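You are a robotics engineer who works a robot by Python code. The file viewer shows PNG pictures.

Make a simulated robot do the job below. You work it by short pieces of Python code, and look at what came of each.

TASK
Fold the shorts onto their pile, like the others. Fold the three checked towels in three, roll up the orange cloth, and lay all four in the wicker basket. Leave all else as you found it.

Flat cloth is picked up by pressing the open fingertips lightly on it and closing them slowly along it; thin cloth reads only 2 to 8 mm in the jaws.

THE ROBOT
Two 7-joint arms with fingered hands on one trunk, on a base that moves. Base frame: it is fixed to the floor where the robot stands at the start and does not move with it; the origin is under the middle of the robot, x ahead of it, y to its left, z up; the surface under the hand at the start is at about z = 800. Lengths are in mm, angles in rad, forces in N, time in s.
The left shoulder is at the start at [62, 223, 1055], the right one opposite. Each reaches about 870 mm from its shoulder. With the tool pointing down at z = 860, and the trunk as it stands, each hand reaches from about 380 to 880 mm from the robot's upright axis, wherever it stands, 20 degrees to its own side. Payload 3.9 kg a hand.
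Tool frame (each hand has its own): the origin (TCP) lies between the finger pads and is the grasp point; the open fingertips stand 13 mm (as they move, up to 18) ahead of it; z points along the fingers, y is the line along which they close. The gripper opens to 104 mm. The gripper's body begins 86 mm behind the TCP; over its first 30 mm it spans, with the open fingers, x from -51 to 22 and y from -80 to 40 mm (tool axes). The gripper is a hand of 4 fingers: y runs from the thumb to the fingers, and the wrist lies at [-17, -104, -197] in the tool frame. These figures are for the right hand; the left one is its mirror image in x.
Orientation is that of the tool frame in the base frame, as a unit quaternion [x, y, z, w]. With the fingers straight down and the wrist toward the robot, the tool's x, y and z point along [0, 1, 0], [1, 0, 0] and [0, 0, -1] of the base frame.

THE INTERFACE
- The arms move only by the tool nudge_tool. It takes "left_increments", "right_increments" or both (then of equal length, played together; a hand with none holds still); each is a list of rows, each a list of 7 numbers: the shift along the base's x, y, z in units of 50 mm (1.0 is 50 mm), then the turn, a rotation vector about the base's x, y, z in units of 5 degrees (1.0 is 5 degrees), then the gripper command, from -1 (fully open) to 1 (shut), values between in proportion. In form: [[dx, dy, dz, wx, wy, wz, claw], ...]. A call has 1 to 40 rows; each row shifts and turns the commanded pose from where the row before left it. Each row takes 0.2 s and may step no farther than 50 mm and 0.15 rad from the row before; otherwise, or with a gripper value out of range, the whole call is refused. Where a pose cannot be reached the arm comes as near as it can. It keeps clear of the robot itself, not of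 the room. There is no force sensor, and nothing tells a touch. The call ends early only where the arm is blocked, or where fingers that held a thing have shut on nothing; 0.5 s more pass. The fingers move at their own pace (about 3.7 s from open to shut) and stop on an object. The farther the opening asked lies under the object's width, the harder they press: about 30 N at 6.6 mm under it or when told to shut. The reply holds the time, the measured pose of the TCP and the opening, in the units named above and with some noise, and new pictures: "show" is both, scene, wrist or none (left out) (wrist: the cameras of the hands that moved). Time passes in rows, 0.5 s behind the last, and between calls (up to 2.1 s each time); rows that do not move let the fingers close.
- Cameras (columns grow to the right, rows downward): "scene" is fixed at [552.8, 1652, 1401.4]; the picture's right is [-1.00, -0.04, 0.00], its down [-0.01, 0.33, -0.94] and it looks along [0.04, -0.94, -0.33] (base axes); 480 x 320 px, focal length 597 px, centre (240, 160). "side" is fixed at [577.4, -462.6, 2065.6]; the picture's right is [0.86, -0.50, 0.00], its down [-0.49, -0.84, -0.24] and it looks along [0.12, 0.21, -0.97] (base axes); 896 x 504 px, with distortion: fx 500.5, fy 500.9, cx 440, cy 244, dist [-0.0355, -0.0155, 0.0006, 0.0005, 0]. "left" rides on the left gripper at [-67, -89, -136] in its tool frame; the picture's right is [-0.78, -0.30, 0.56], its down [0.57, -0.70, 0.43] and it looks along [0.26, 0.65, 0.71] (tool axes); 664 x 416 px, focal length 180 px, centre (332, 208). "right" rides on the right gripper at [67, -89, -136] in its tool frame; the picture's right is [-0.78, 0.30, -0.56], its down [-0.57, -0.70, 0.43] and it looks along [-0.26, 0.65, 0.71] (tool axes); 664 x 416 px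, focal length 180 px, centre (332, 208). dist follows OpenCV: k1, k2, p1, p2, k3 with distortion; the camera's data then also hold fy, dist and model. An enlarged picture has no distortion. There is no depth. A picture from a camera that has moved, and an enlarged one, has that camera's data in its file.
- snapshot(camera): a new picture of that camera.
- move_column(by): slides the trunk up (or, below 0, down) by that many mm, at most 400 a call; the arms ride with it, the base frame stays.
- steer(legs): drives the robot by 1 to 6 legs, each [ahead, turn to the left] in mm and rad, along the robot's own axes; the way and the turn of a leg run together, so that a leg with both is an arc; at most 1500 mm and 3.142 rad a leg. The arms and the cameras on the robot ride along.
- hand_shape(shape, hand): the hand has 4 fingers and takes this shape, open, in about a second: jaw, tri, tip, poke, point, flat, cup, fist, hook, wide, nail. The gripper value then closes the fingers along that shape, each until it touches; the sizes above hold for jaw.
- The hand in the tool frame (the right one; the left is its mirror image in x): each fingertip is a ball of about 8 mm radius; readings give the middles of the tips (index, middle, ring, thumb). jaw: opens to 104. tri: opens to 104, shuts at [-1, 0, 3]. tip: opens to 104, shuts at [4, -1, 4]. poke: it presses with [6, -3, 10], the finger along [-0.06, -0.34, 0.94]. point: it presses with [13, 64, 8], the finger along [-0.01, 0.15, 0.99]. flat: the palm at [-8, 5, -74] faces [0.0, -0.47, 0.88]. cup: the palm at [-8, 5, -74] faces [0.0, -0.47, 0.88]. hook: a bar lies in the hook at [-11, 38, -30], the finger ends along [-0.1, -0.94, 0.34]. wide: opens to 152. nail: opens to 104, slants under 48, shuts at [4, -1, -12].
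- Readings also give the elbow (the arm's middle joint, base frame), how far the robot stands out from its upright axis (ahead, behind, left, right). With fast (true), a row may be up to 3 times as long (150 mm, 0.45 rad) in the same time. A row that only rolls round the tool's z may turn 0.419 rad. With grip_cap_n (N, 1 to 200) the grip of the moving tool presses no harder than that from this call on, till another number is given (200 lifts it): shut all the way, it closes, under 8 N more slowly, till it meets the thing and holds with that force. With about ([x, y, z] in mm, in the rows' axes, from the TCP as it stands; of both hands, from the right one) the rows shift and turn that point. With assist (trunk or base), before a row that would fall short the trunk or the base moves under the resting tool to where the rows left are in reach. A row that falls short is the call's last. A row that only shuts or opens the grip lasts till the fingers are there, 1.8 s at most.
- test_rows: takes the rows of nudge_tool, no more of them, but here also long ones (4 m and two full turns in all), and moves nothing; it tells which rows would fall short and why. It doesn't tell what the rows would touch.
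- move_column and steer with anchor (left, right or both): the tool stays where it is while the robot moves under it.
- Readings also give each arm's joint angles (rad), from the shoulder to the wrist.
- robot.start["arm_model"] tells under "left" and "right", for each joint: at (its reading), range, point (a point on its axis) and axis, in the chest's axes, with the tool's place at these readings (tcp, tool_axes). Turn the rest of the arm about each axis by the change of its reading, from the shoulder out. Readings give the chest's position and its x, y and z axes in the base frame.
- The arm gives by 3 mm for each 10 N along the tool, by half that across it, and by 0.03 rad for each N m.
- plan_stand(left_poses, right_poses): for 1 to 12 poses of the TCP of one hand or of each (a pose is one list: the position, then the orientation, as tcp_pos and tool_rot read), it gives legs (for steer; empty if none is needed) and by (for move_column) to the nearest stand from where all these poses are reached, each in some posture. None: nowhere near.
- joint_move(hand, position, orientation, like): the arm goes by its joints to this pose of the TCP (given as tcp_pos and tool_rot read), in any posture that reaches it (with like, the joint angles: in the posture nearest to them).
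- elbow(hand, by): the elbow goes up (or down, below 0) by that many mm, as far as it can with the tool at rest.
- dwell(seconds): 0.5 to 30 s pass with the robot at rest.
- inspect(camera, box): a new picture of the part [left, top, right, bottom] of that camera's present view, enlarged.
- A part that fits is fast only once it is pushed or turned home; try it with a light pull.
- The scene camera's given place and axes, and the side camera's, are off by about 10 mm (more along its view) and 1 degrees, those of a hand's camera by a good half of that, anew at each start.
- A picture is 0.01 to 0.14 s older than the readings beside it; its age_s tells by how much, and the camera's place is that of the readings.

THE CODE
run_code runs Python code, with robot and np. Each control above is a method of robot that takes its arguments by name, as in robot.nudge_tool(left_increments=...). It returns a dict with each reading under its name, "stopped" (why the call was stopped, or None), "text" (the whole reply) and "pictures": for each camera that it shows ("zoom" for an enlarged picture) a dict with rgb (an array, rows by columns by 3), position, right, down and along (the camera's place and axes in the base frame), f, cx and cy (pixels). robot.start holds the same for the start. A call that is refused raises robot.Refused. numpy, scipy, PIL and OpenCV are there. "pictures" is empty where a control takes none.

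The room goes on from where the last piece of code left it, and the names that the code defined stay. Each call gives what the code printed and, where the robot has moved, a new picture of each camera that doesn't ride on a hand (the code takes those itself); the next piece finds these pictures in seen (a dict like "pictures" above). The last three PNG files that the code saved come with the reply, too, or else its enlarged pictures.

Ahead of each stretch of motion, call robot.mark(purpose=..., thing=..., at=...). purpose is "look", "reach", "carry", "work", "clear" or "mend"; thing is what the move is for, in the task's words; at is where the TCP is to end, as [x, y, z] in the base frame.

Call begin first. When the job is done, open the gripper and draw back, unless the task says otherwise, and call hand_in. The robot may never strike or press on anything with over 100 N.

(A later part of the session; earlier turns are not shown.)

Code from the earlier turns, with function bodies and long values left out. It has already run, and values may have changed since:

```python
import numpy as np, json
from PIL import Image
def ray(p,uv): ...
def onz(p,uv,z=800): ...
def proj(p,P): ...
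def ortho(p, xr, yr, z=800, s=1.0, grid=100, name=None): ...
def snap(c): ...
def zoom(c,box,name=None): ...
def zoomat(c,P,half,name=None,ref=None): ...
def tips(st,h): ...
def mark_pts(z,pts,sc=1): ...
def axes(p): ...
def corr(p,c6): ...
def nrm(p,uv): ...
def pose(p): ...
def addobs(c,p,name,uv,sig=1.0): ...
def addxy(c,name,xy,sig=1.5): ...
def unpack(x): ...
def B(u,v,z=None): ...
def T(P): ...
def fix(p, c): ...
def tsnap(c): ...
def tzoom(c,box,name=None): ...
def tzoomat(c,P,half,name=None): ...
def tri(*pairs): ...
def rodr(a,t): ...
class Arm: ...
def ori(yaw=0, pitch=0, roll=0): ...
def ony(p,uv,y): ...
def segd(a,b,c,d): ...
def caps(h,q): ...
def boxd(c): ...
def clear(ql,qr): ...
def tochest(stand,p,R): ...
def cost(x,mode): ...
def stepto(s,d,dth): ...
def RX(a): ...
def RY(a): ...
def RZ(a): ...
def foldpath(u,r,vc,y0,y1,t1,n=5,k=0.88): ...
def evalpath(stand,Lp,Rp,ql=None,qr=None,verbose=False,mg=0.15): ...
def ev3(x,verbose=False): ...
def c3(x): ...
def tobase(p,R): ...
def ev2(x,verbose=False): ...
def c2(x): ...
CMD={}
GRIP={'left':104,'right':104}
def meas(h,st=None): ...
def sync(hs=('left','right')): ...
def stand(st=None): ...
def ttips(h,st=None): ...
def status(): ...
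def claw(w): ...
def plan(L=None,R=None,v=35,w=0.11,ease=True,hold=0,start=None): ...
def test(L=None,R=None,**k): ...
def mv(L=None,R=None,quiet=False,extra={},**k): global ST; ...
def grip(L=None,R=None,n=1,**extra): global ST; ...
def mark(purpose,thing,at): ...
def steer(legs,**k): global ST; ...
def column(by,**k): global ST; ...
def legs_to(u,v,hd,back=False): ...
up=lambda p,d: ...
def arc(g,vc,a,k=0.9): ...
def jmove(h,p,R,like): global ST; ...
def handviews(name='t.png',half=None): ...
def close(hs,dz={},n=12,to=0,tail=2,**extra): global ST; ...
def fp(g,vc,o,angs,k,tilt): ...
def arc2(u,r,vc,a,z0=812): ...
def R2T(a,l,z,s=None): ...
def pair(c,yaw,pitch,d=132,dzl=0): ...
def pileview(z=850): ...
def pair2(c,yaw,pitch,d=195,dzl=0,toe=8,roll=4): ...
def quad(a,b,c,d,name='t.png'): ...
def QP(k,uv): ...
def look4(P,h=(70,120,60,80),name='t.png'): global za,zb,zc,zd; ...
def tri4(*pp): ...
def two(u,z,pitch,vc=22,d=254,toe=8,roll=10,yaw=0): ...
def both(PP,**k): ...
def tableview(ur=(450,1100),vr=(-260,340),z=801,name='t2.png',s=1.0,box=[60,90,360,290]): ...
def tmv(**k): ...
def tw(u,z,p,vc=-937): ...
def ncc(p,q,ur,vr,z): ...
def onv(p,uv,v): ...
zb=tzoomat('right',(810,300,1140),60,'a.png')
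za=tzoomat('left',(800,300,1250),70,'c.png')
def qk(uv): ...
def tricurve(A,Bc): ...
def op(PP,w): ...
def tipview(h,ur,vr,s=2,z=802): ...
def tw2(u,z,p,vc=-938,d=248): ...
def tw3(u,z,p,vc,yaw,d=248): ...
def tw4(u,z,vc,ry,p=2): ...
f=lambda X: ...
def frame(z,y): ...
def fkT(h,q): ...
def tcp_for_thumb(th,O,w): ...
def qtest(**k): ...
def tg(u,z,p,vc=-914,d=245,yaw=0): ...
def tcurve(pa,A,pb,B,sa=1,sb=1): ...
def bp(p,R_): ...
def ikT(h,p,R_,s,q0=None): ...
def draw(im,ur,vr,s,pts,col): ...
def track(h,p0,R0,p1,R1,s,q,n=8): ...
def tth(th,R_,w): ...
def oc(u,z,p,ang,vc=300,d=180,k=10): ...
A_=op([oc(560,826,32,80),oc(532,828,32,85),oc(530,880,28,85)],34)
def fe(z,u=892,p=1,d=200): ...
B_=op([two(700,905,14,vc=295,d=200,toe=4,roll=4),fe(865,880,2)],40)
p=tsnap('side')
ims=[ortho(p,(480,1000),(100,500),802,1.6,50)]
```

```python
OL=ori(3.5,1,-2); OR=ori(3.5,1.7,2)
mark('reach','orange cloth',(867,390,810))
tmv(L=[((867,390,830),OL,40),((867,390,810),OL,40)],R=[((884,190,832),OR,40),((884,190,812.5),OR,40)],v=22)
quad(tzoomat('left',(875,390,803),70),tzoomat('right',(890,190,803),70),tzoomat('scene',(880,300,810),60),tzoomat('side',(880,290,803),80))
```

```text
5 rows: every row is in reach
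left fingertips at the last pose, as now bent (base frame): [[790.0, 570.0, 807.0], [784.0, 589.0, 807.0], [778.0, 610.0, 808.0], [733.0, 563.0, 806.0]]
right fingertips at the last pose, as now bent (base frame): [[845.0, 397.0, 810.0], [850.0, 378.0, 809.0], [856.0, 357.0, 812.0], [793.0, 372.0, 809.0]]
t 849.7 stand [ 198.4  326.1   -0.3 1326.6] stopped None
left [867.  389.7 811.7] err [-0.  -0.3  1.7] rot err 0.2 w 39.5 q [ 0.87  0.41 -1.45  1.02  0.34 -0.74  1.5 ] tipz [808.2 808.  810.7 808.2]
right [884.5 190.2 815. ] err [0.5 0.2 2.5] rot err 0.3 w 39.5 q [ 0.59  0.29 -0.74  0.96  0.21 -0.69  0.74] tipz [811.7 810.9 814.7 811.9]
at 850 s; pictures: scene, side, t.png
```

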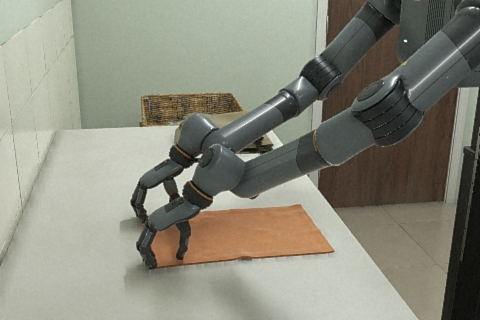

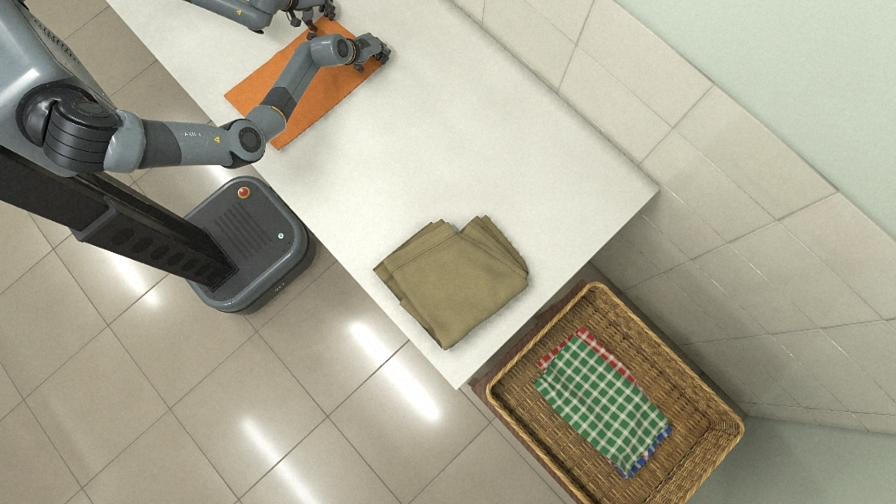

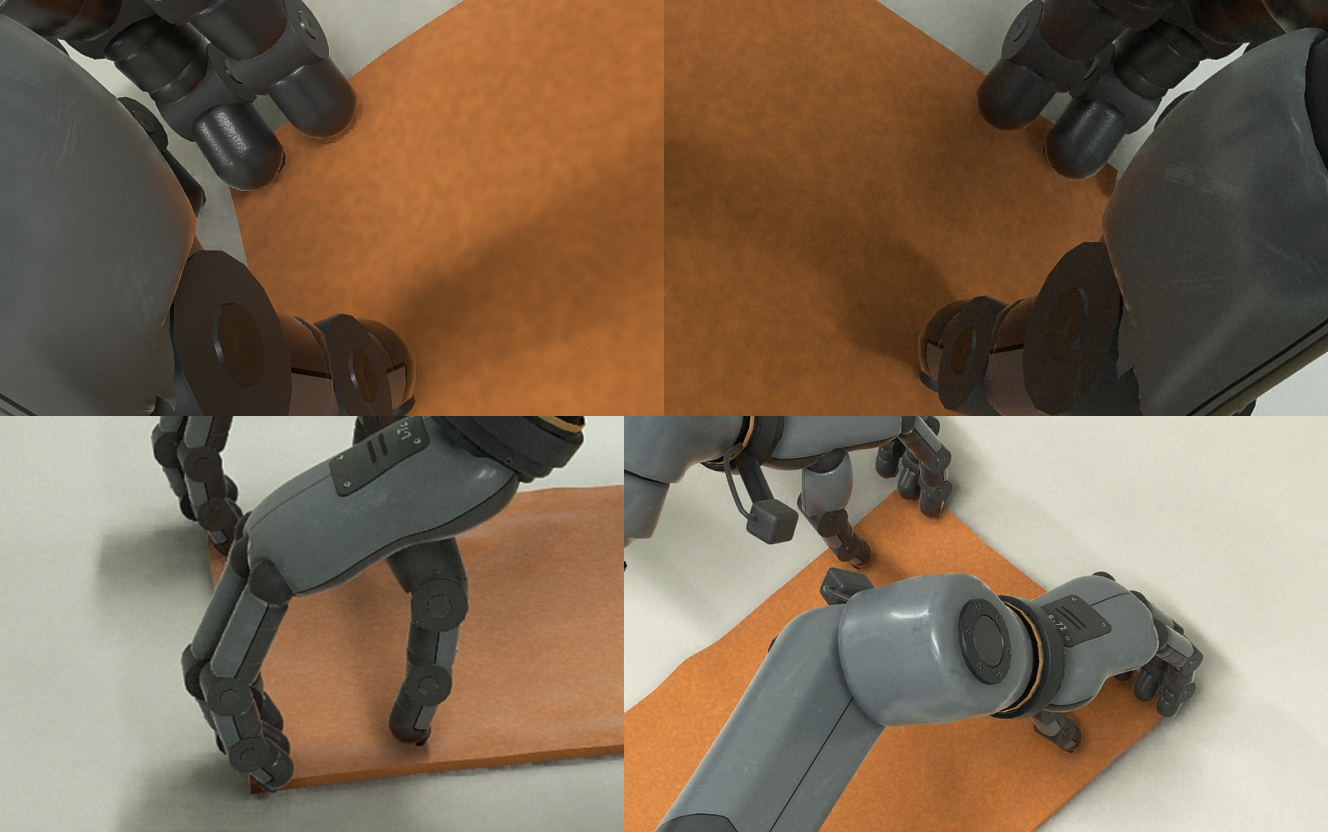

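```python
ST=robot.nudge_tool(left_increments=[[0,0,-1.5/50,0,0,0,1.0],[0,0,0,0,0,0,1.0]],right_increments=[[0,0,-0.7/50,0,0,0,1.0],[0,0,0,0,0,0,1.0]])
CMD['left']=(CMD['left'][0]+[0,0,-1.5],CMD['left'][1]); CMD['right']=(CMD['right'][0]+[0,0,-0.7],CMD['right'][1]); GRIP['left']=GRIP['right']=0
status()
quad(tzoomat('left',(870,330,810),160),tzoomat('right',(880,250,810),160),tzoomat('scene',(880,300,810),60),tzoomat('side',(880,290,803),80))
```

```text
t 850.6 stand [ 197.9  326.2   -0.3 1326.5] stopped None
left [866.2 389.3 811.3] err [-0.8 -0.7  2.8] rot err 0.2 w 23.0 q [ 0.87  0.41 -1.45  1.02  0.34 -0.74  1.5 ] tipz [807.8 807.4 809.8 808.2]
right [884.3 190.7 815.1] err [0.3 0.7 3.3] rot err 0.2 w 21.3 q [ 0.59  0.29 -0.74  0.96  0.21 -0.69  0.74] tipz [812.  811.3 814.  811.8]
at 851 s; pictures: scene, side, t.png
```

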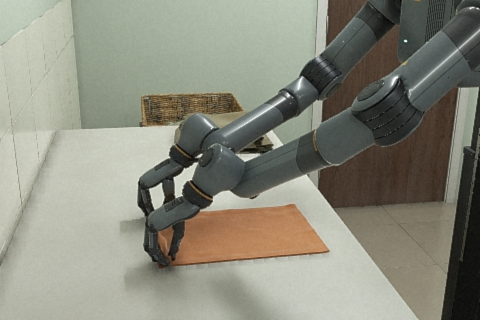

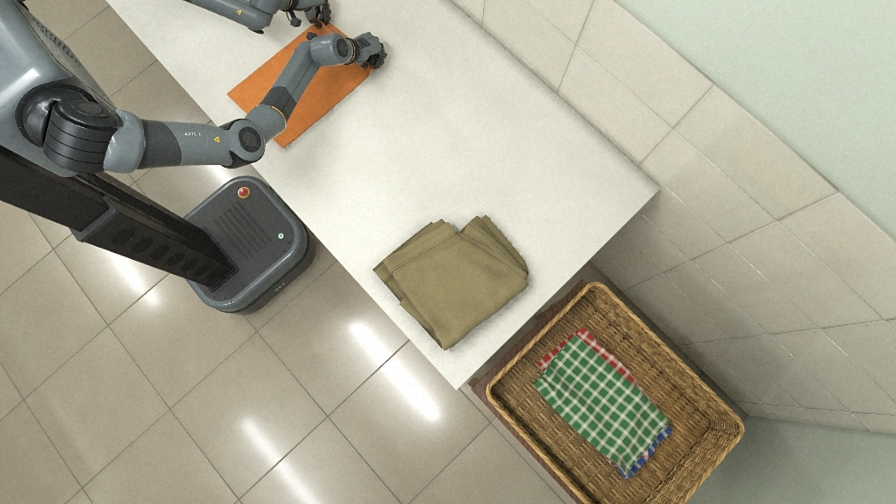

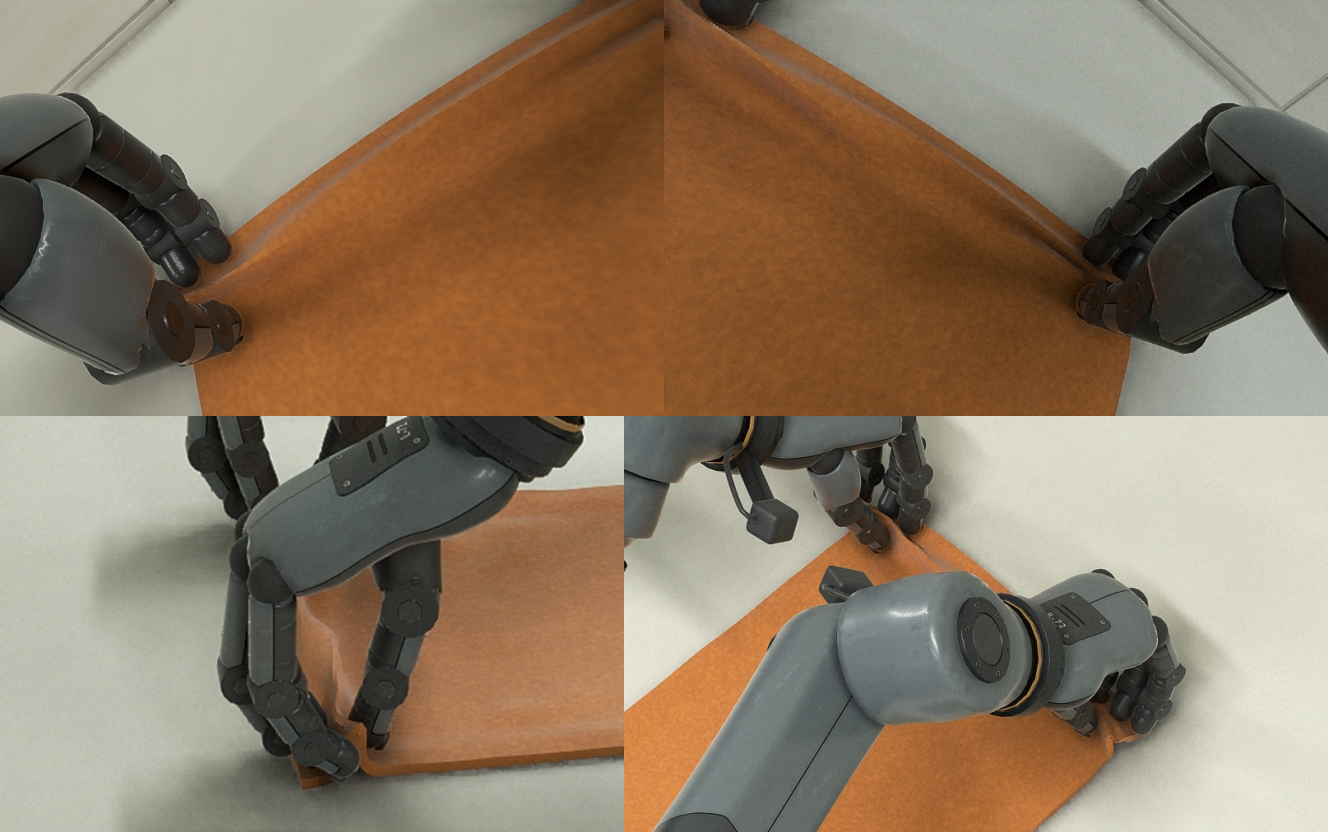

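```python
grip(L=0,R=0,n=1)
quad(tzoomat('left',(870,330,810),160),tzoomat('right',(880,250,810),160),tzoomat('scene',(875,390,810),30),tzoomat('side',(880,290,803),80))
```

```text
t 852.2 stand [ 197.8  326.2   -0.3 1326.3] stopped None
left [866.7 389.  812.2] err [-0.3 -1.   3.7] rot err 0.2 w 0.0 q [ 0.87  0.4  -1.45  1.02  0.34 -0.74  1.5 ] tipz [807.3 807.  811.7 807.7]
right [884.6 191.4 816.3] err [0.6 1.4 4.5] rot err 0.5 w 0.0 q [ 0.59  0.29 -0.74  0.96  0.2  -0.69  0.75] tipz [812.4 810.7 815.1 813.5]
at 852 s; pictures: scene, side, t.png
```

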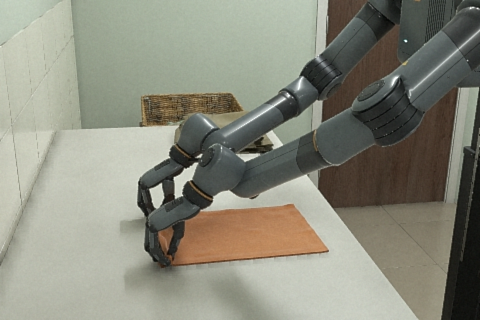

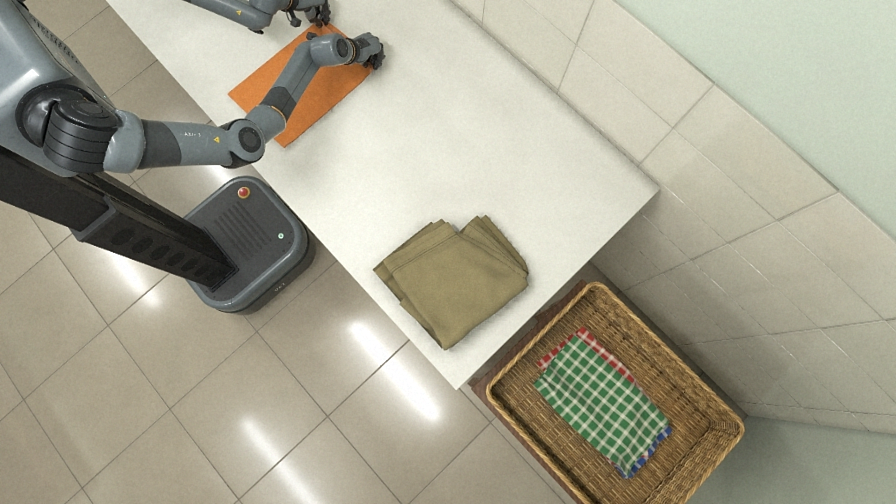

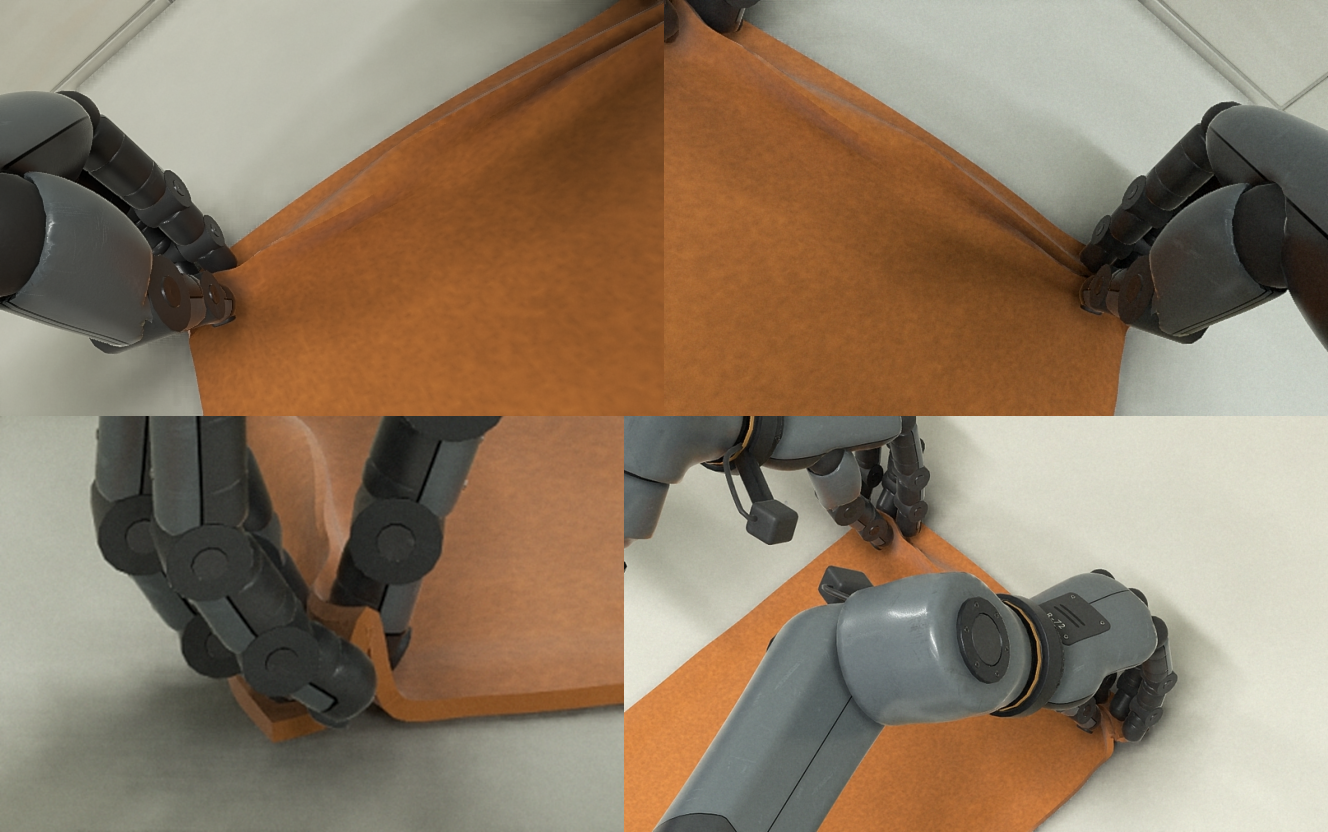

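```python
mark('work','orange cloth',(850,290,900))
def oh(u,z,p,yaw=0,vc=290,d=203,roll=2): return two(u,z,p,vc=vc,d=d,toe=0,roll=roll,yaw=yaw)
tmv(**both([oh(872,835,2,4.5,d=202),oh(850,910,5,3)]),v=22)
look4((855,290,900),(200,200,45,80))
```

```text
7 rows: every row is in reach
left fingertips at the last pose, as now bent (base frame): [[748.0, 563.0, 906.0], [743.0, 580.0, 905.0], [731.0, 596.0, 909.0], [730.0, 566.0, 905.0]]
right fingertips at the last pose, as now bent (base frame): [[795.0, 381.0, 906.0], [803.0, 364.0, 905.0], [800.0, 345.0, 909.0], [781.0, 370.0, 906.0]]
t 854.1 stand [ 200.2  326.    -0.3 1326.6] stopped None
left [845.1 390.7 910.5] err [ 0.4 -0.7  0.5] rot err 0.3 w 0.0 q [ 0.88  0.66 -1.36  1.51  0.28 -0.99  1.52] tipz [906.1 905.3 910.1 906.2]
right [855.1 189.4 909.8] err [-0.3  0.8 -0.2] rot err 0.3 w 0.0 q [ 0.45  0.45 -0.68  1.48  0.17 -0.97  0.77] tipz [906.6 904.6 908.7 905.1]
at 855 s; pictures: scene, side, t.png
```

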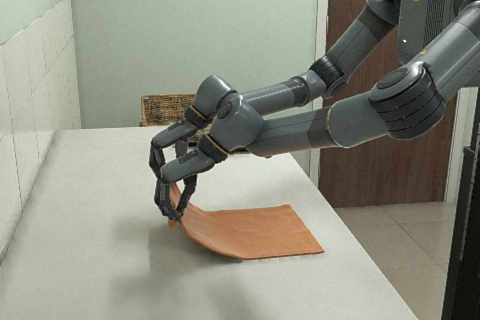

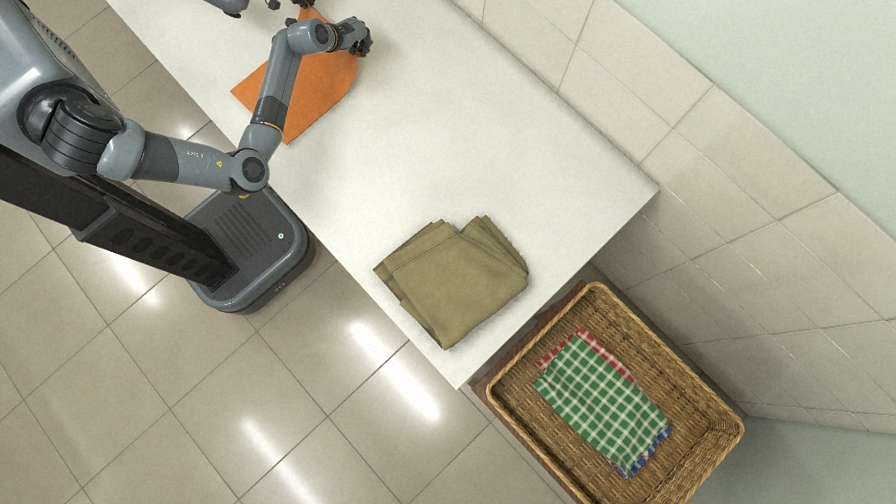

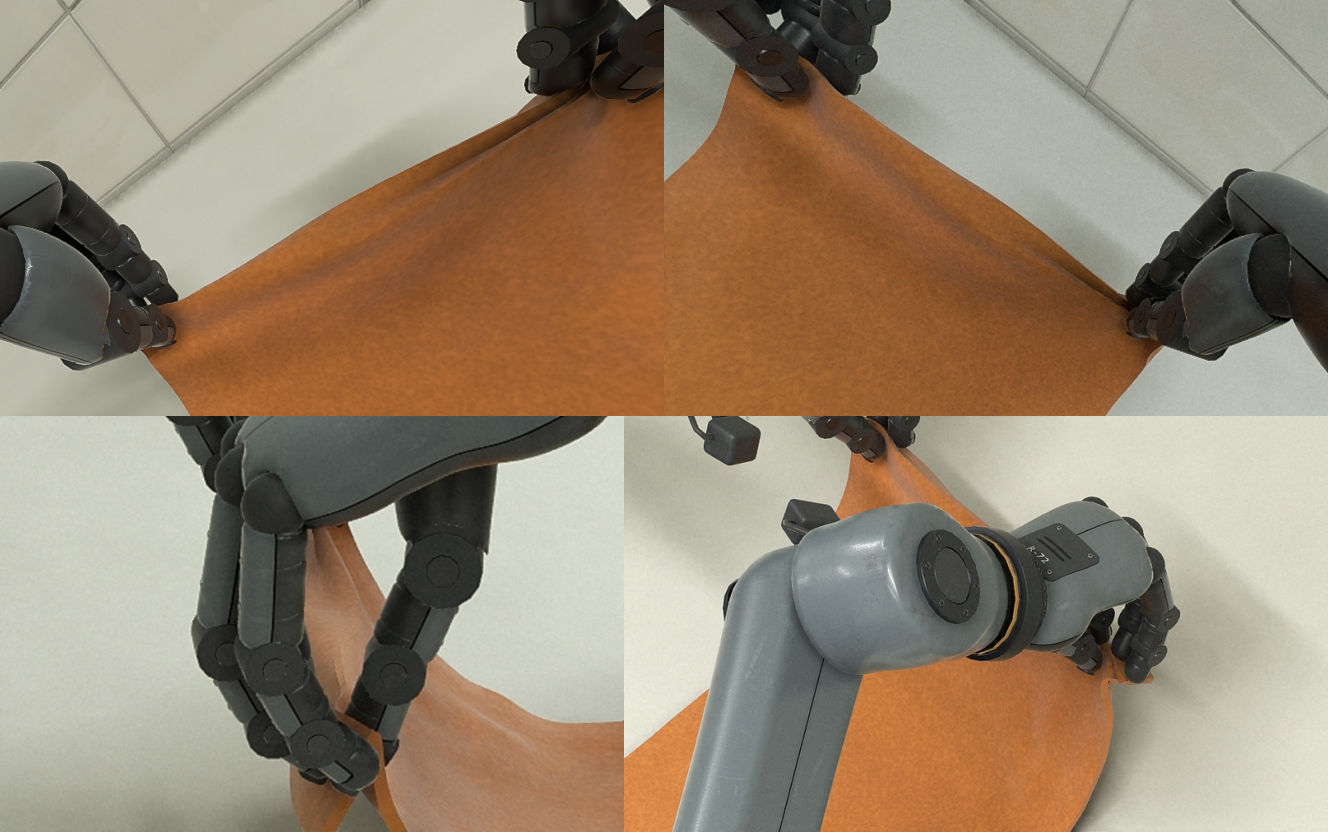

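```python
mark('work','orange cloth',(950,290,1182))
tmv(**both([oh(815,1020,8,1),oh(815,1130,10),oh(860,1178,11),oh(950,1182,11)]),v=22)
look4((950,290,1150),(200,200,70,120))
z_=tzoomat('scene',(950,300,900),100,'s.png')
```

```text
19 rows: every row is in reach
left fingertips at the last pose, as now bent (base frame): [[851.0, 586.0, 1179.0], [847.0, 603.0, 1178.0], [835.0, 619.0, 1181.0], [834.0, 590.0, 1176.0]]
right fingertips at the last pose, as now bent (base frame): [[887.0, 401.0, 1179.0], [895.0, 385.0, 1178.0], [891.0, 365.0, 1181.0], [874.0, 391.0, 1176.0]]
t 859.9 stand [ 200.5  326.    -0.3 1326.4] stopped None
left [ 949.6  390.5 1182. ] err [-0.4 -1.   0. ] rot err 0.3 w 0.0 q [ 1.28  0.73 -1.13  1.48  0.73 -1.14  1.13] tipz [1178.5 1177.6 1181.5 1176.9]
right [ 949.8  188.6 1180.6] err [-0.2  0.1 -1.4] rot err 0.6 w 0.0 q [ 0.92  0.46 -0.48  1.45  0.38 -1.34  0.67] tipz [1177.7 1175.6 1179.4 1174.5]
at 862 s; pictures: scene, side, t.png, s.png
```

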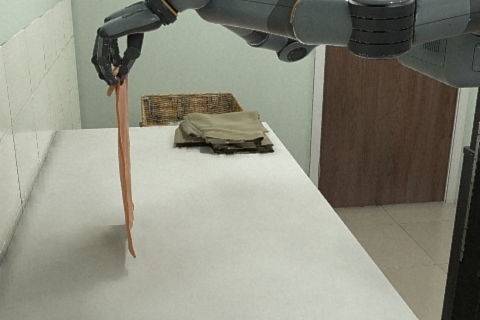

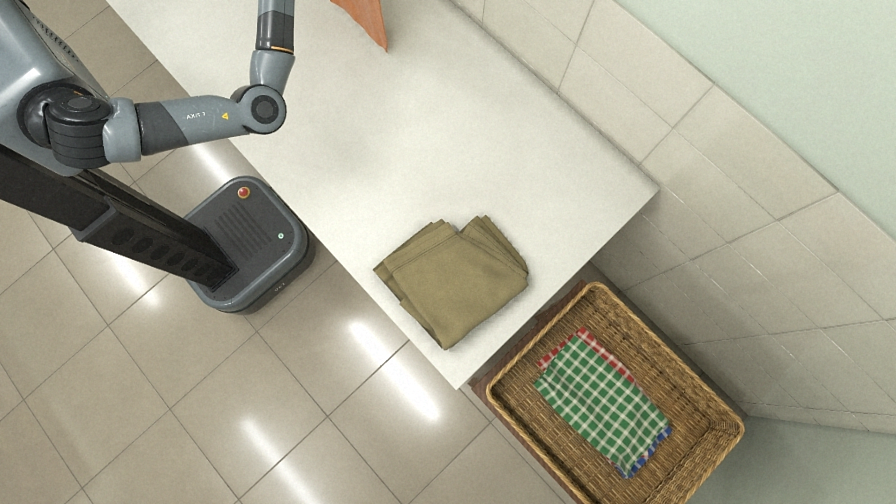

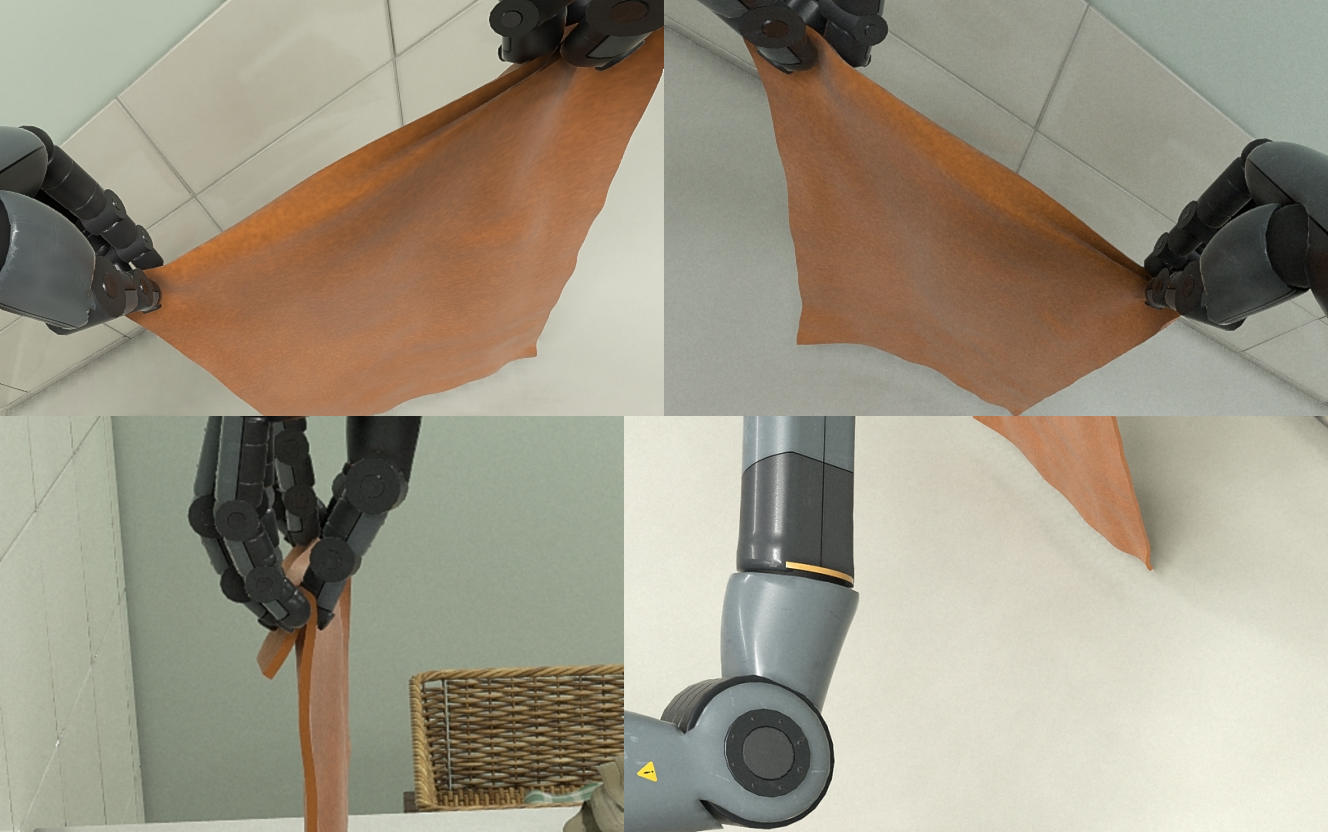

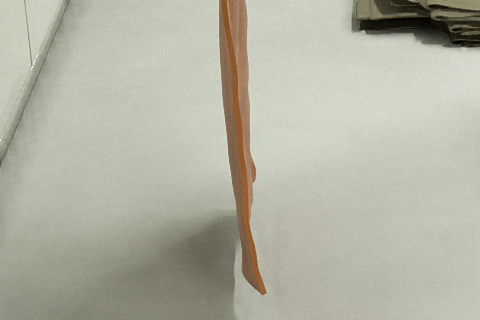

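```python
tri4((537,356),(1017,413),(1152,570))
print(tri((zb,QP(1,(798,343))),(z_,(264,293))))
s=stand()
for u in (600,630,660,700):
    o=[]
    for p_ in (-35,-45,-55):
        l,r=oh(u,824,p_); o.append((p_,[ '%d/%.2f'%(lambda x:(x[1],x[0][5]))(ikT(h,x[0],x[1],s,[0.3,0.6,-1.0,1.8,0,-1.4,1.3])) for h,x in (('left',l),('right',r))]))
    print(u,o)
def flatpose(ut,zt,slope=6,vc=290,d=200,toe=8,yaw=0):
    # ut,zt: where the middle fingertip centre goes
    out=[]
    for sg in (1,-1):
        O=RZ(yaw)*RY(-(28-slope))*ori(-sg*toe,0,0); tip=np.array([ut,vc,zt])+RZ(yaw).apply([0,sg*d/2,0])
        out.append((tip-O.apply([sg*11,105,-20]),O))
    return tuple(out)
for cz in (1326,1226):
  for ut in (600,650,700,750,800,850,900,950,1000):
    l,r=flatpose(ut,832,d=180)
    print(cz,ut,[(lambda x:(int(x[1]),np.round(x[0],1).tolist()))(ikT(h,x[0],x[1],(s[0],s[1],s[2],cz),[0.3,0.6,-1.0,1.6,-0.3,-0.5,1.3])) for h,x in (('left',l),('right',r))])
```

```text
[938.1 169.2 831.6] [17.2, 2.0, 19.2]
(array([927.78 , 408.772, 824.637]), [6.5, 6.5])
600 [(-35, ['0/-1.49', '0/-1.43']), (-45, ['0/-1.58', '0/-1.54']), (-55, ['0/-1.67', '0/-1.65'])]
630 [(-35, ['0/-1.47', '0/-1.42']), (-45, ['0/-1.57', '0/-1.53']), (-55, ['0/-1.65', '0/-1.63'])]
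660 [(-35, ['0/-1.45', '0/-1.41']), (-45, ['0/-1.54', '0/-1.52']), (-55, ['0/-1.62', '0/-1.61'])]
700 [(-35, ['0/-1.41', '0/-1.38']), (-45, ['0/-1.50', '0/-1.48']), (-55, ['0/-1.56', '0/-1.57'])]
1326 600 [(0, [-0.4, 0.5, -0.9, 1.6, -1.5, -0.7, 1.8]), (0, [-0.5, 0.6, -0.8, 1.7, -1.5, -0.6, 1.9])]
1326 650 [(0, [-0.3, 0.4, -0.9, 1.6, -1.3, -0.7, 1.7]), (0, [-0.4, 0.6, -0.8, 1.6, -1.4, -0.5, 1.8])]
1326 700 [(0, [-0.2, 0.4, -0.9, 1.5, -1.2, -0.7, 1.6]), (0, [-0.3, 0.5, -0.8, 1.6, -1.2, -0.5, 1.7])]
1326 750 [(0, [-0.1, 0.4, -0.9, 1.4, -1.1, -0.6, 1.6]), (0, [-0.2, 0.5, -0.8, 1.5, -1.1, -0.5, 1.6])]
1326 800 [(0, [0.0, 0.3, -0.8, 1.3, -1.0, -0.6, 1.5]), (0, [-0.0, 0.4, -0.8, 1.4, -1.0, -0.5, 1.6])]
1326 850 [(0, [0.1, 0.3, -0.8, 1.2, -1.0, -0.5, 1.5]), (0, [0.1, 0.4, -0.7, 1.2, -1.0, -0.4, 1.5])]
1326 900 [(0, [0.3, 0.2, -0.8, 1.0, -1.0, -0.5, 1.6]), (0, [0.2, 0.3, -0.7, 1.1, -0.9, -0.4, 1.5])]
1326 950 [(0, [0.5, 0.1, -0.8, 0.7, -1.0, -0.4, 1.7]), (0, [0.4, 0.2, -0.6, 0.8, -1.1, -0.2, 1.6])]
1326 1000 [(0, [0.7, 0.1, -0.9, 0.2, -1.5, -0.2, 2.4]), (0, [0.6, 0.2, -0.6, 0.4, -1.8, -0.1, 2.4])]
1226 600 [(0, [-0.4, 0.7, -1.1, 2.0, -1.2, -0.9, 1.5]), (0, [-0.5, 0.8, -0.9, 2.1, -1.2, -0.8, 1.6])]
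1226 650 [(0, [-0.3, 0.6, -1.1, 2.0, -1.0, -0.9, 1.4]), (0, [-0.4, 0.8, -0.9, 2.1, -1.0, -0.8, 1.5])]
1226 700 [(0, [-0.2, 0.6, -1.0, 1.9, -0.9, -0.9, 1.4]), (0, [-0.2, 0.8, -0.9, 2.0, -0.9, -0.8, 1.4])]
1226 750 [(0, [-0.0, 0.6, -1.0, 1.8, -0.8, -0.9, 1.3]), (0, [-0.1, 0.7, -0.9, 1.9, -0.7, -0.8, 1.4])]
1226 800 [(0, [0.1, 0.5, -1.0, 1.7, -0.7, -0.9, 1.3]), (0, [0.0, 0.7, -0.9, 1.8, -0.6, -0.8, 1.4])]
1226 850 [(0, [0.2, 0.5, -1.0, 1.6, -0.6, -0.8, 1.3]), (0, [0.2, 0.7, -0.9, 1.7, -0.5, -0.7, 1.3])]
1226 900 [(0, [0.3, 0.5, -1.0, 1.5, -0.5, -0.8, 1.3]), (0, [0.3, 0.6, -0.9, 1.5, -0.4, -0.7, 1.3])]
1226 950 [(0, [0.5, 0.4, -1.0, 1.3, -0.4, -0.7, 1.3]), (0, [0.4, 0.5, -0.9, 1.3, -0.4, -0.6, 1.3])]
1226 1000 [(0, [0.6, 0.3, -1.0, 1.0, -0.4, -0.6, 1.3]), (0, [0.6, 0.5, -0.9, 1.1, -0.3, -0.5, 1.3])]
at 862 s; pictures: none, as the robot has not moved
```

```python
mark('work','orange cloth',(626,290,852))
tmv(**both([oh(978,1172,11),oh(945,1146,11),oh(885,1108,11),oh(810,1040,10),oh(722,955,8),oh(655,890,4),oh(626,852,0)]),v=26)
look4((640,290,825),(260,260,50,90))
p=tsnap('side'); ortho(p,(550,1020),(100,500),802,1.6,50,'o.png')
```

```text
22 rows: every row is in reach
left fingertips at the last pose, as now bent (base frame): [[534.0, 514.0, 847.0], [530.0, 532.0, 847.0], [519.0, 548.0, 851.0], [517.0, 519.0, 848.0]]
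right fingertips at the last pose, as now bent (base frame): [[570.0, 330.0, 848.0], [578.0, 313.0, 845.0], [575.0, 294.0, 851.0], [557.0, 318.0, 848.0]]
t 868.0 stand [ 200.2  326.1   -0.3 1326.6] stopped None
left [626.8 391.5 852.4] err [0.8 0.  0.4] rot err 0.2 w 0.0 q [ 0.57  0.84 -1.52  2.   -0.07 -1.2   1.74] tipz [847.4 846.6 852.  848.9]
right [626.2 189.2 852.1] err [0.2 0.7 0.1] rot err 0.4 w 0.0 q [-0.14  0.59 -0.77  2.02 -0.2  -1.06  0.99] tipz [848.6 847.7 851.  850.7]
at 870 s; pictures: scene, side, t.png, o.png
```

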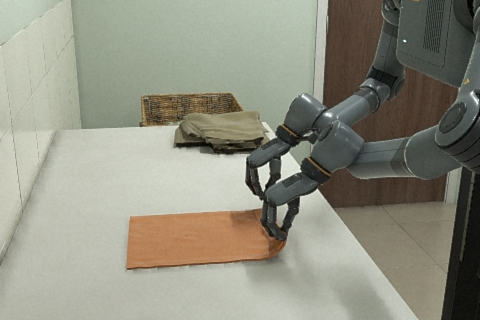

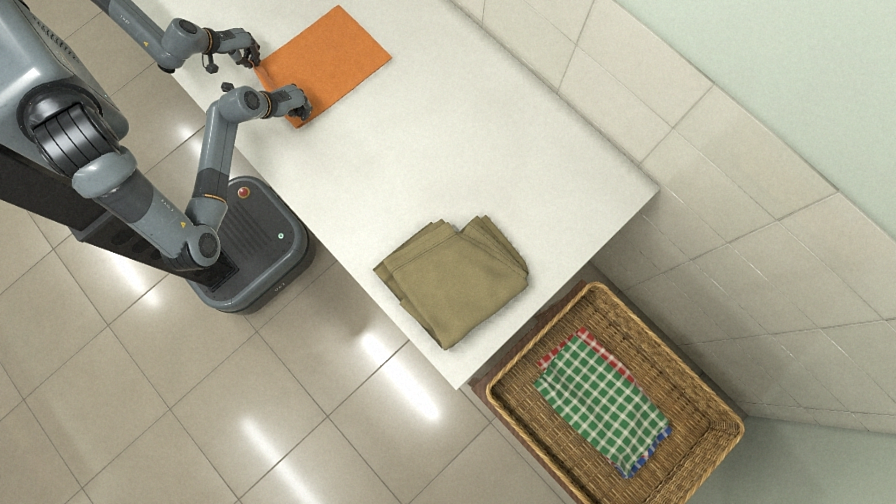

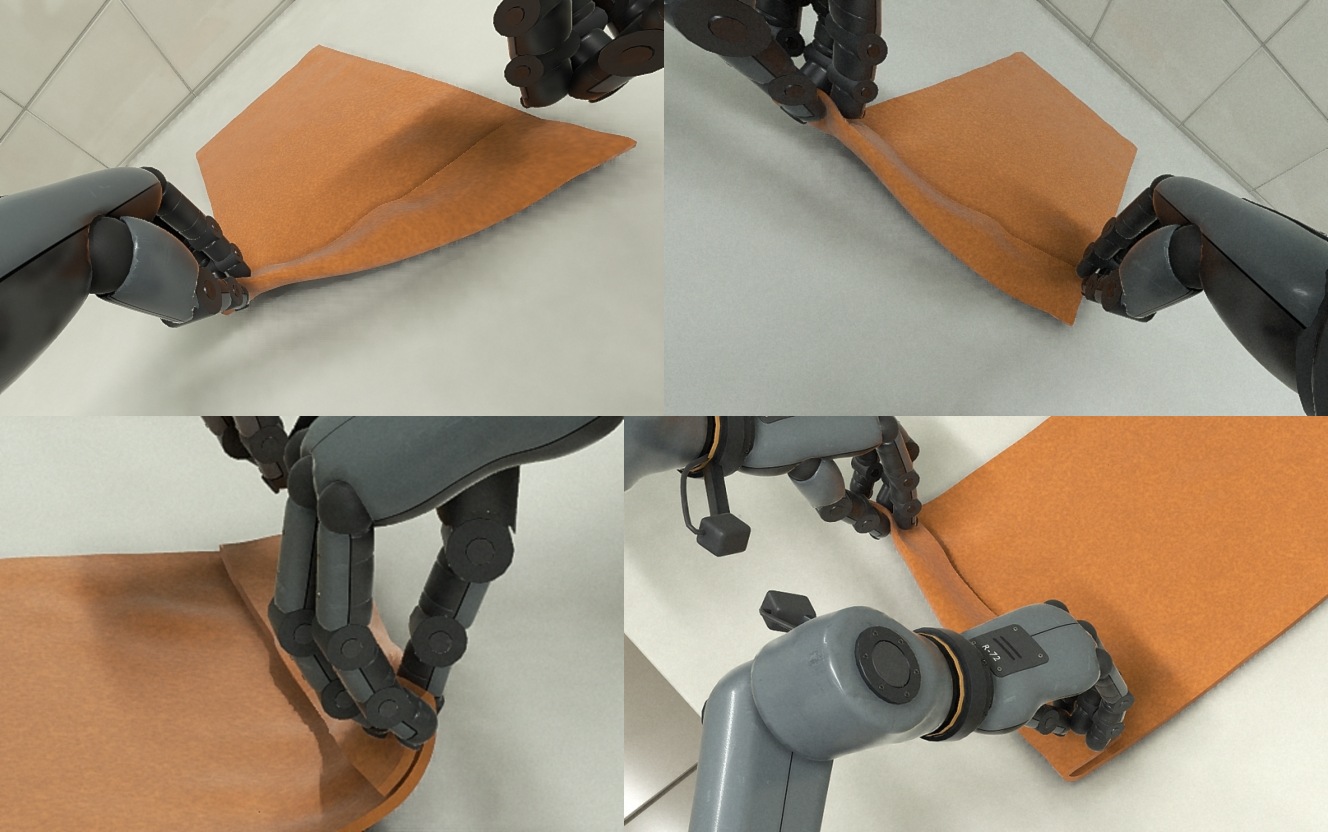

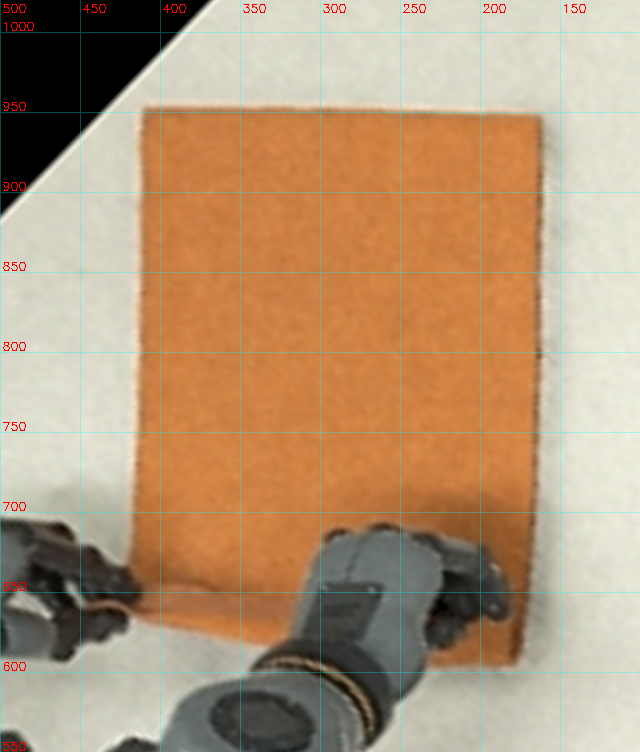

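```python
tri4((636,142),(1073,323),(1072,781))
quad(tzoomat('left',(630,230,808),130),tzoomat('right',(630,230,808),150),tzoomat('scene',(640,230,808),30),tzoomat('side',(630,190,803),35))
pl=tzoomat('left',(630,270,808),250); pr=tzoomat('right',(630,270,808),250)
Image.fromarray(np.hstack([ortho(p_,(570,720),(140,430),807,2.3,50) for p_ in (pl,pr)])).save('o.png')
```

```text
[602.3 172.9 808.1] [5.3, 1.9, 3.5]
at 872 s; pictures: t.png, o.png
```

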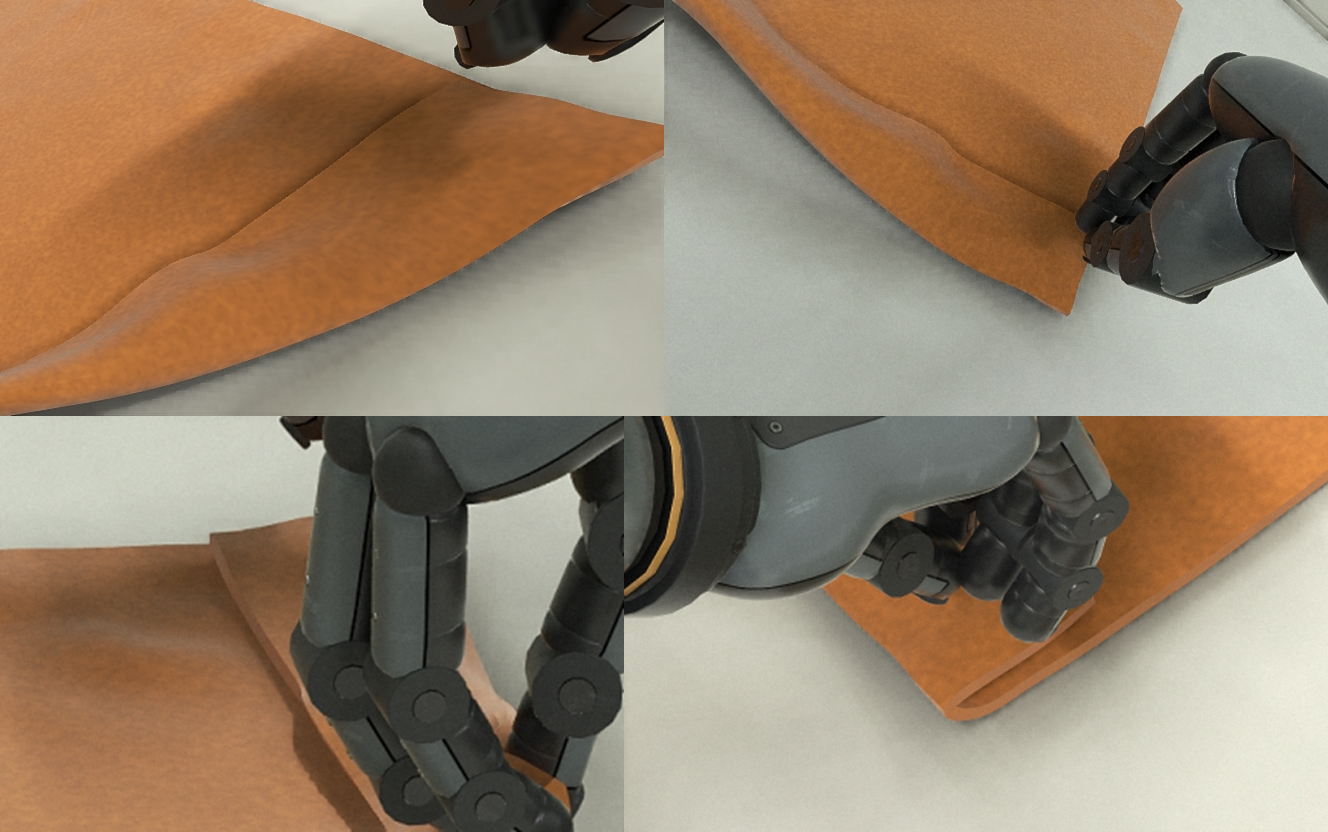

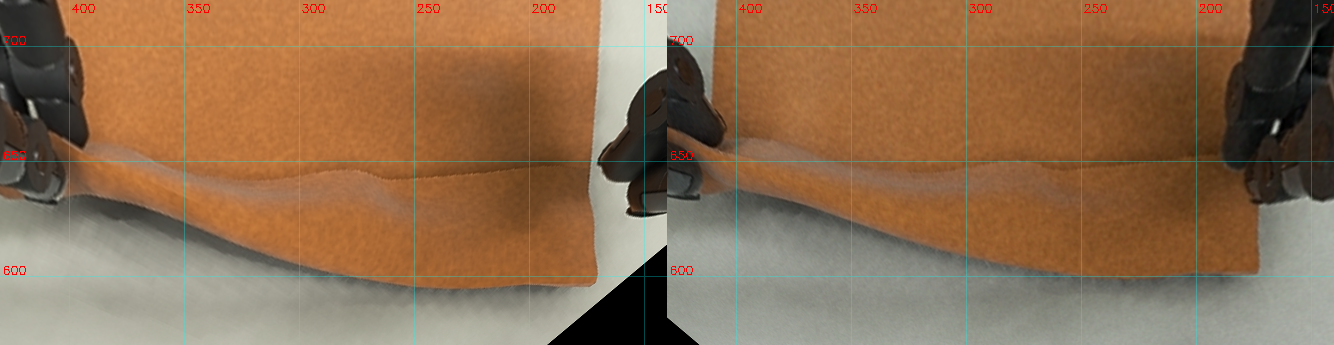

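```python
mark('mend','orange cloth',(610,315,830))
ORt=RY(-40)*ori(6,0,0)
Lp=[((624,391,862),RY(-6)*ori(0,0,-2),0),((620,391,875),RY(-12)*ori(0,0,-2),0)]
Rp=[((600,235,858),RY(-18)*ori(3,0,1),34),(tth((578,312,814),ORt,34),ORt,34)]
r=test(L=Lp,R=Rp,v=25)
print(Rp[1][0])
print(qtest(L=Lp+[Lp[-1]]*2,R=Rp+[(tth((626,312,813),ORt,34),ORt,34),(tth((624,205,813),ORt,34),ORt,34)],v=25))
```

```text
8 rows: every row is in reach
left fingertips at the last pose, as now bent (base frame): [[529.0, 513.0, 872.0], [526.0, 530.0, 871.0], [513.0, 546.0, 874.0], [512.0, 517.0, 870.0]]
right fingertips at the last pose, as now bent (base frame): [[515.0, 447.0, 830.0], [519.0, 430.0, 831.0], [523.0, 411.0, 835.0], [508.0, 436.0, 825.0]]
[594.959 315.006 830.841]
(True, 'every row is in reach\nleft fingertips at the last pose, as now bent (base frame): [[529.0, 513.0, 872.0], [526.0, 530.0, 871.0], [513.0, 546.0, 874.0], [512.0, 517.0, 870.0]]\nright fingertips at the last pose, as now bent (base frame): [[583.0, 353.0, 829.0], [588.0, 336.0, 830.0], [591.0, 317.0, 834.0], [577.0, 342.0, 824.0]]')
at 872 s; pictures: scene, side
```

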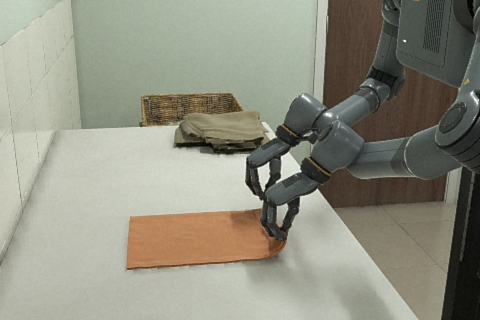

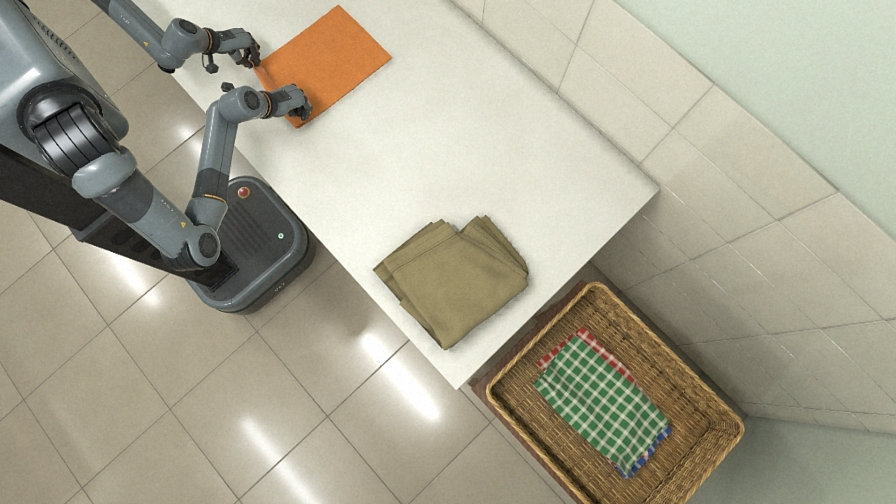

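```python
mv(L=Lp,R=Rp,v=25)
print(ttips('right'))
look4((615,310,822),(130,130,45,60))
```

```text
t 874.0 stand [ 199.9  325.9   -0.3 1326.1] stopped None
left [620.7 391.2 874.9] err [ 0.7  0.2 -0.1] rot err 0.3 w 0.0 q [ 0.5   0.86 -1.56  2.04 -0.37 -1.27  1.85] tipz [871.6 870.7 874.5 870.1]
right [594.5 315.5 831.5] err [-0.4  0.5  0.7] rot err 0.4 w 32.5 q [-0.22  0.35 -1.    1.49 -1.67 -0.88  1.95] tipz [842.2 844.3 849.4 812.7]
[[615.102 327.045 842.249]
 [616.519 307.489 844.258]
 [615.419 286.158 849.393]
 [576.887 313.638 812.656]]
at 875 s; pictures: scene, side, t.png
```

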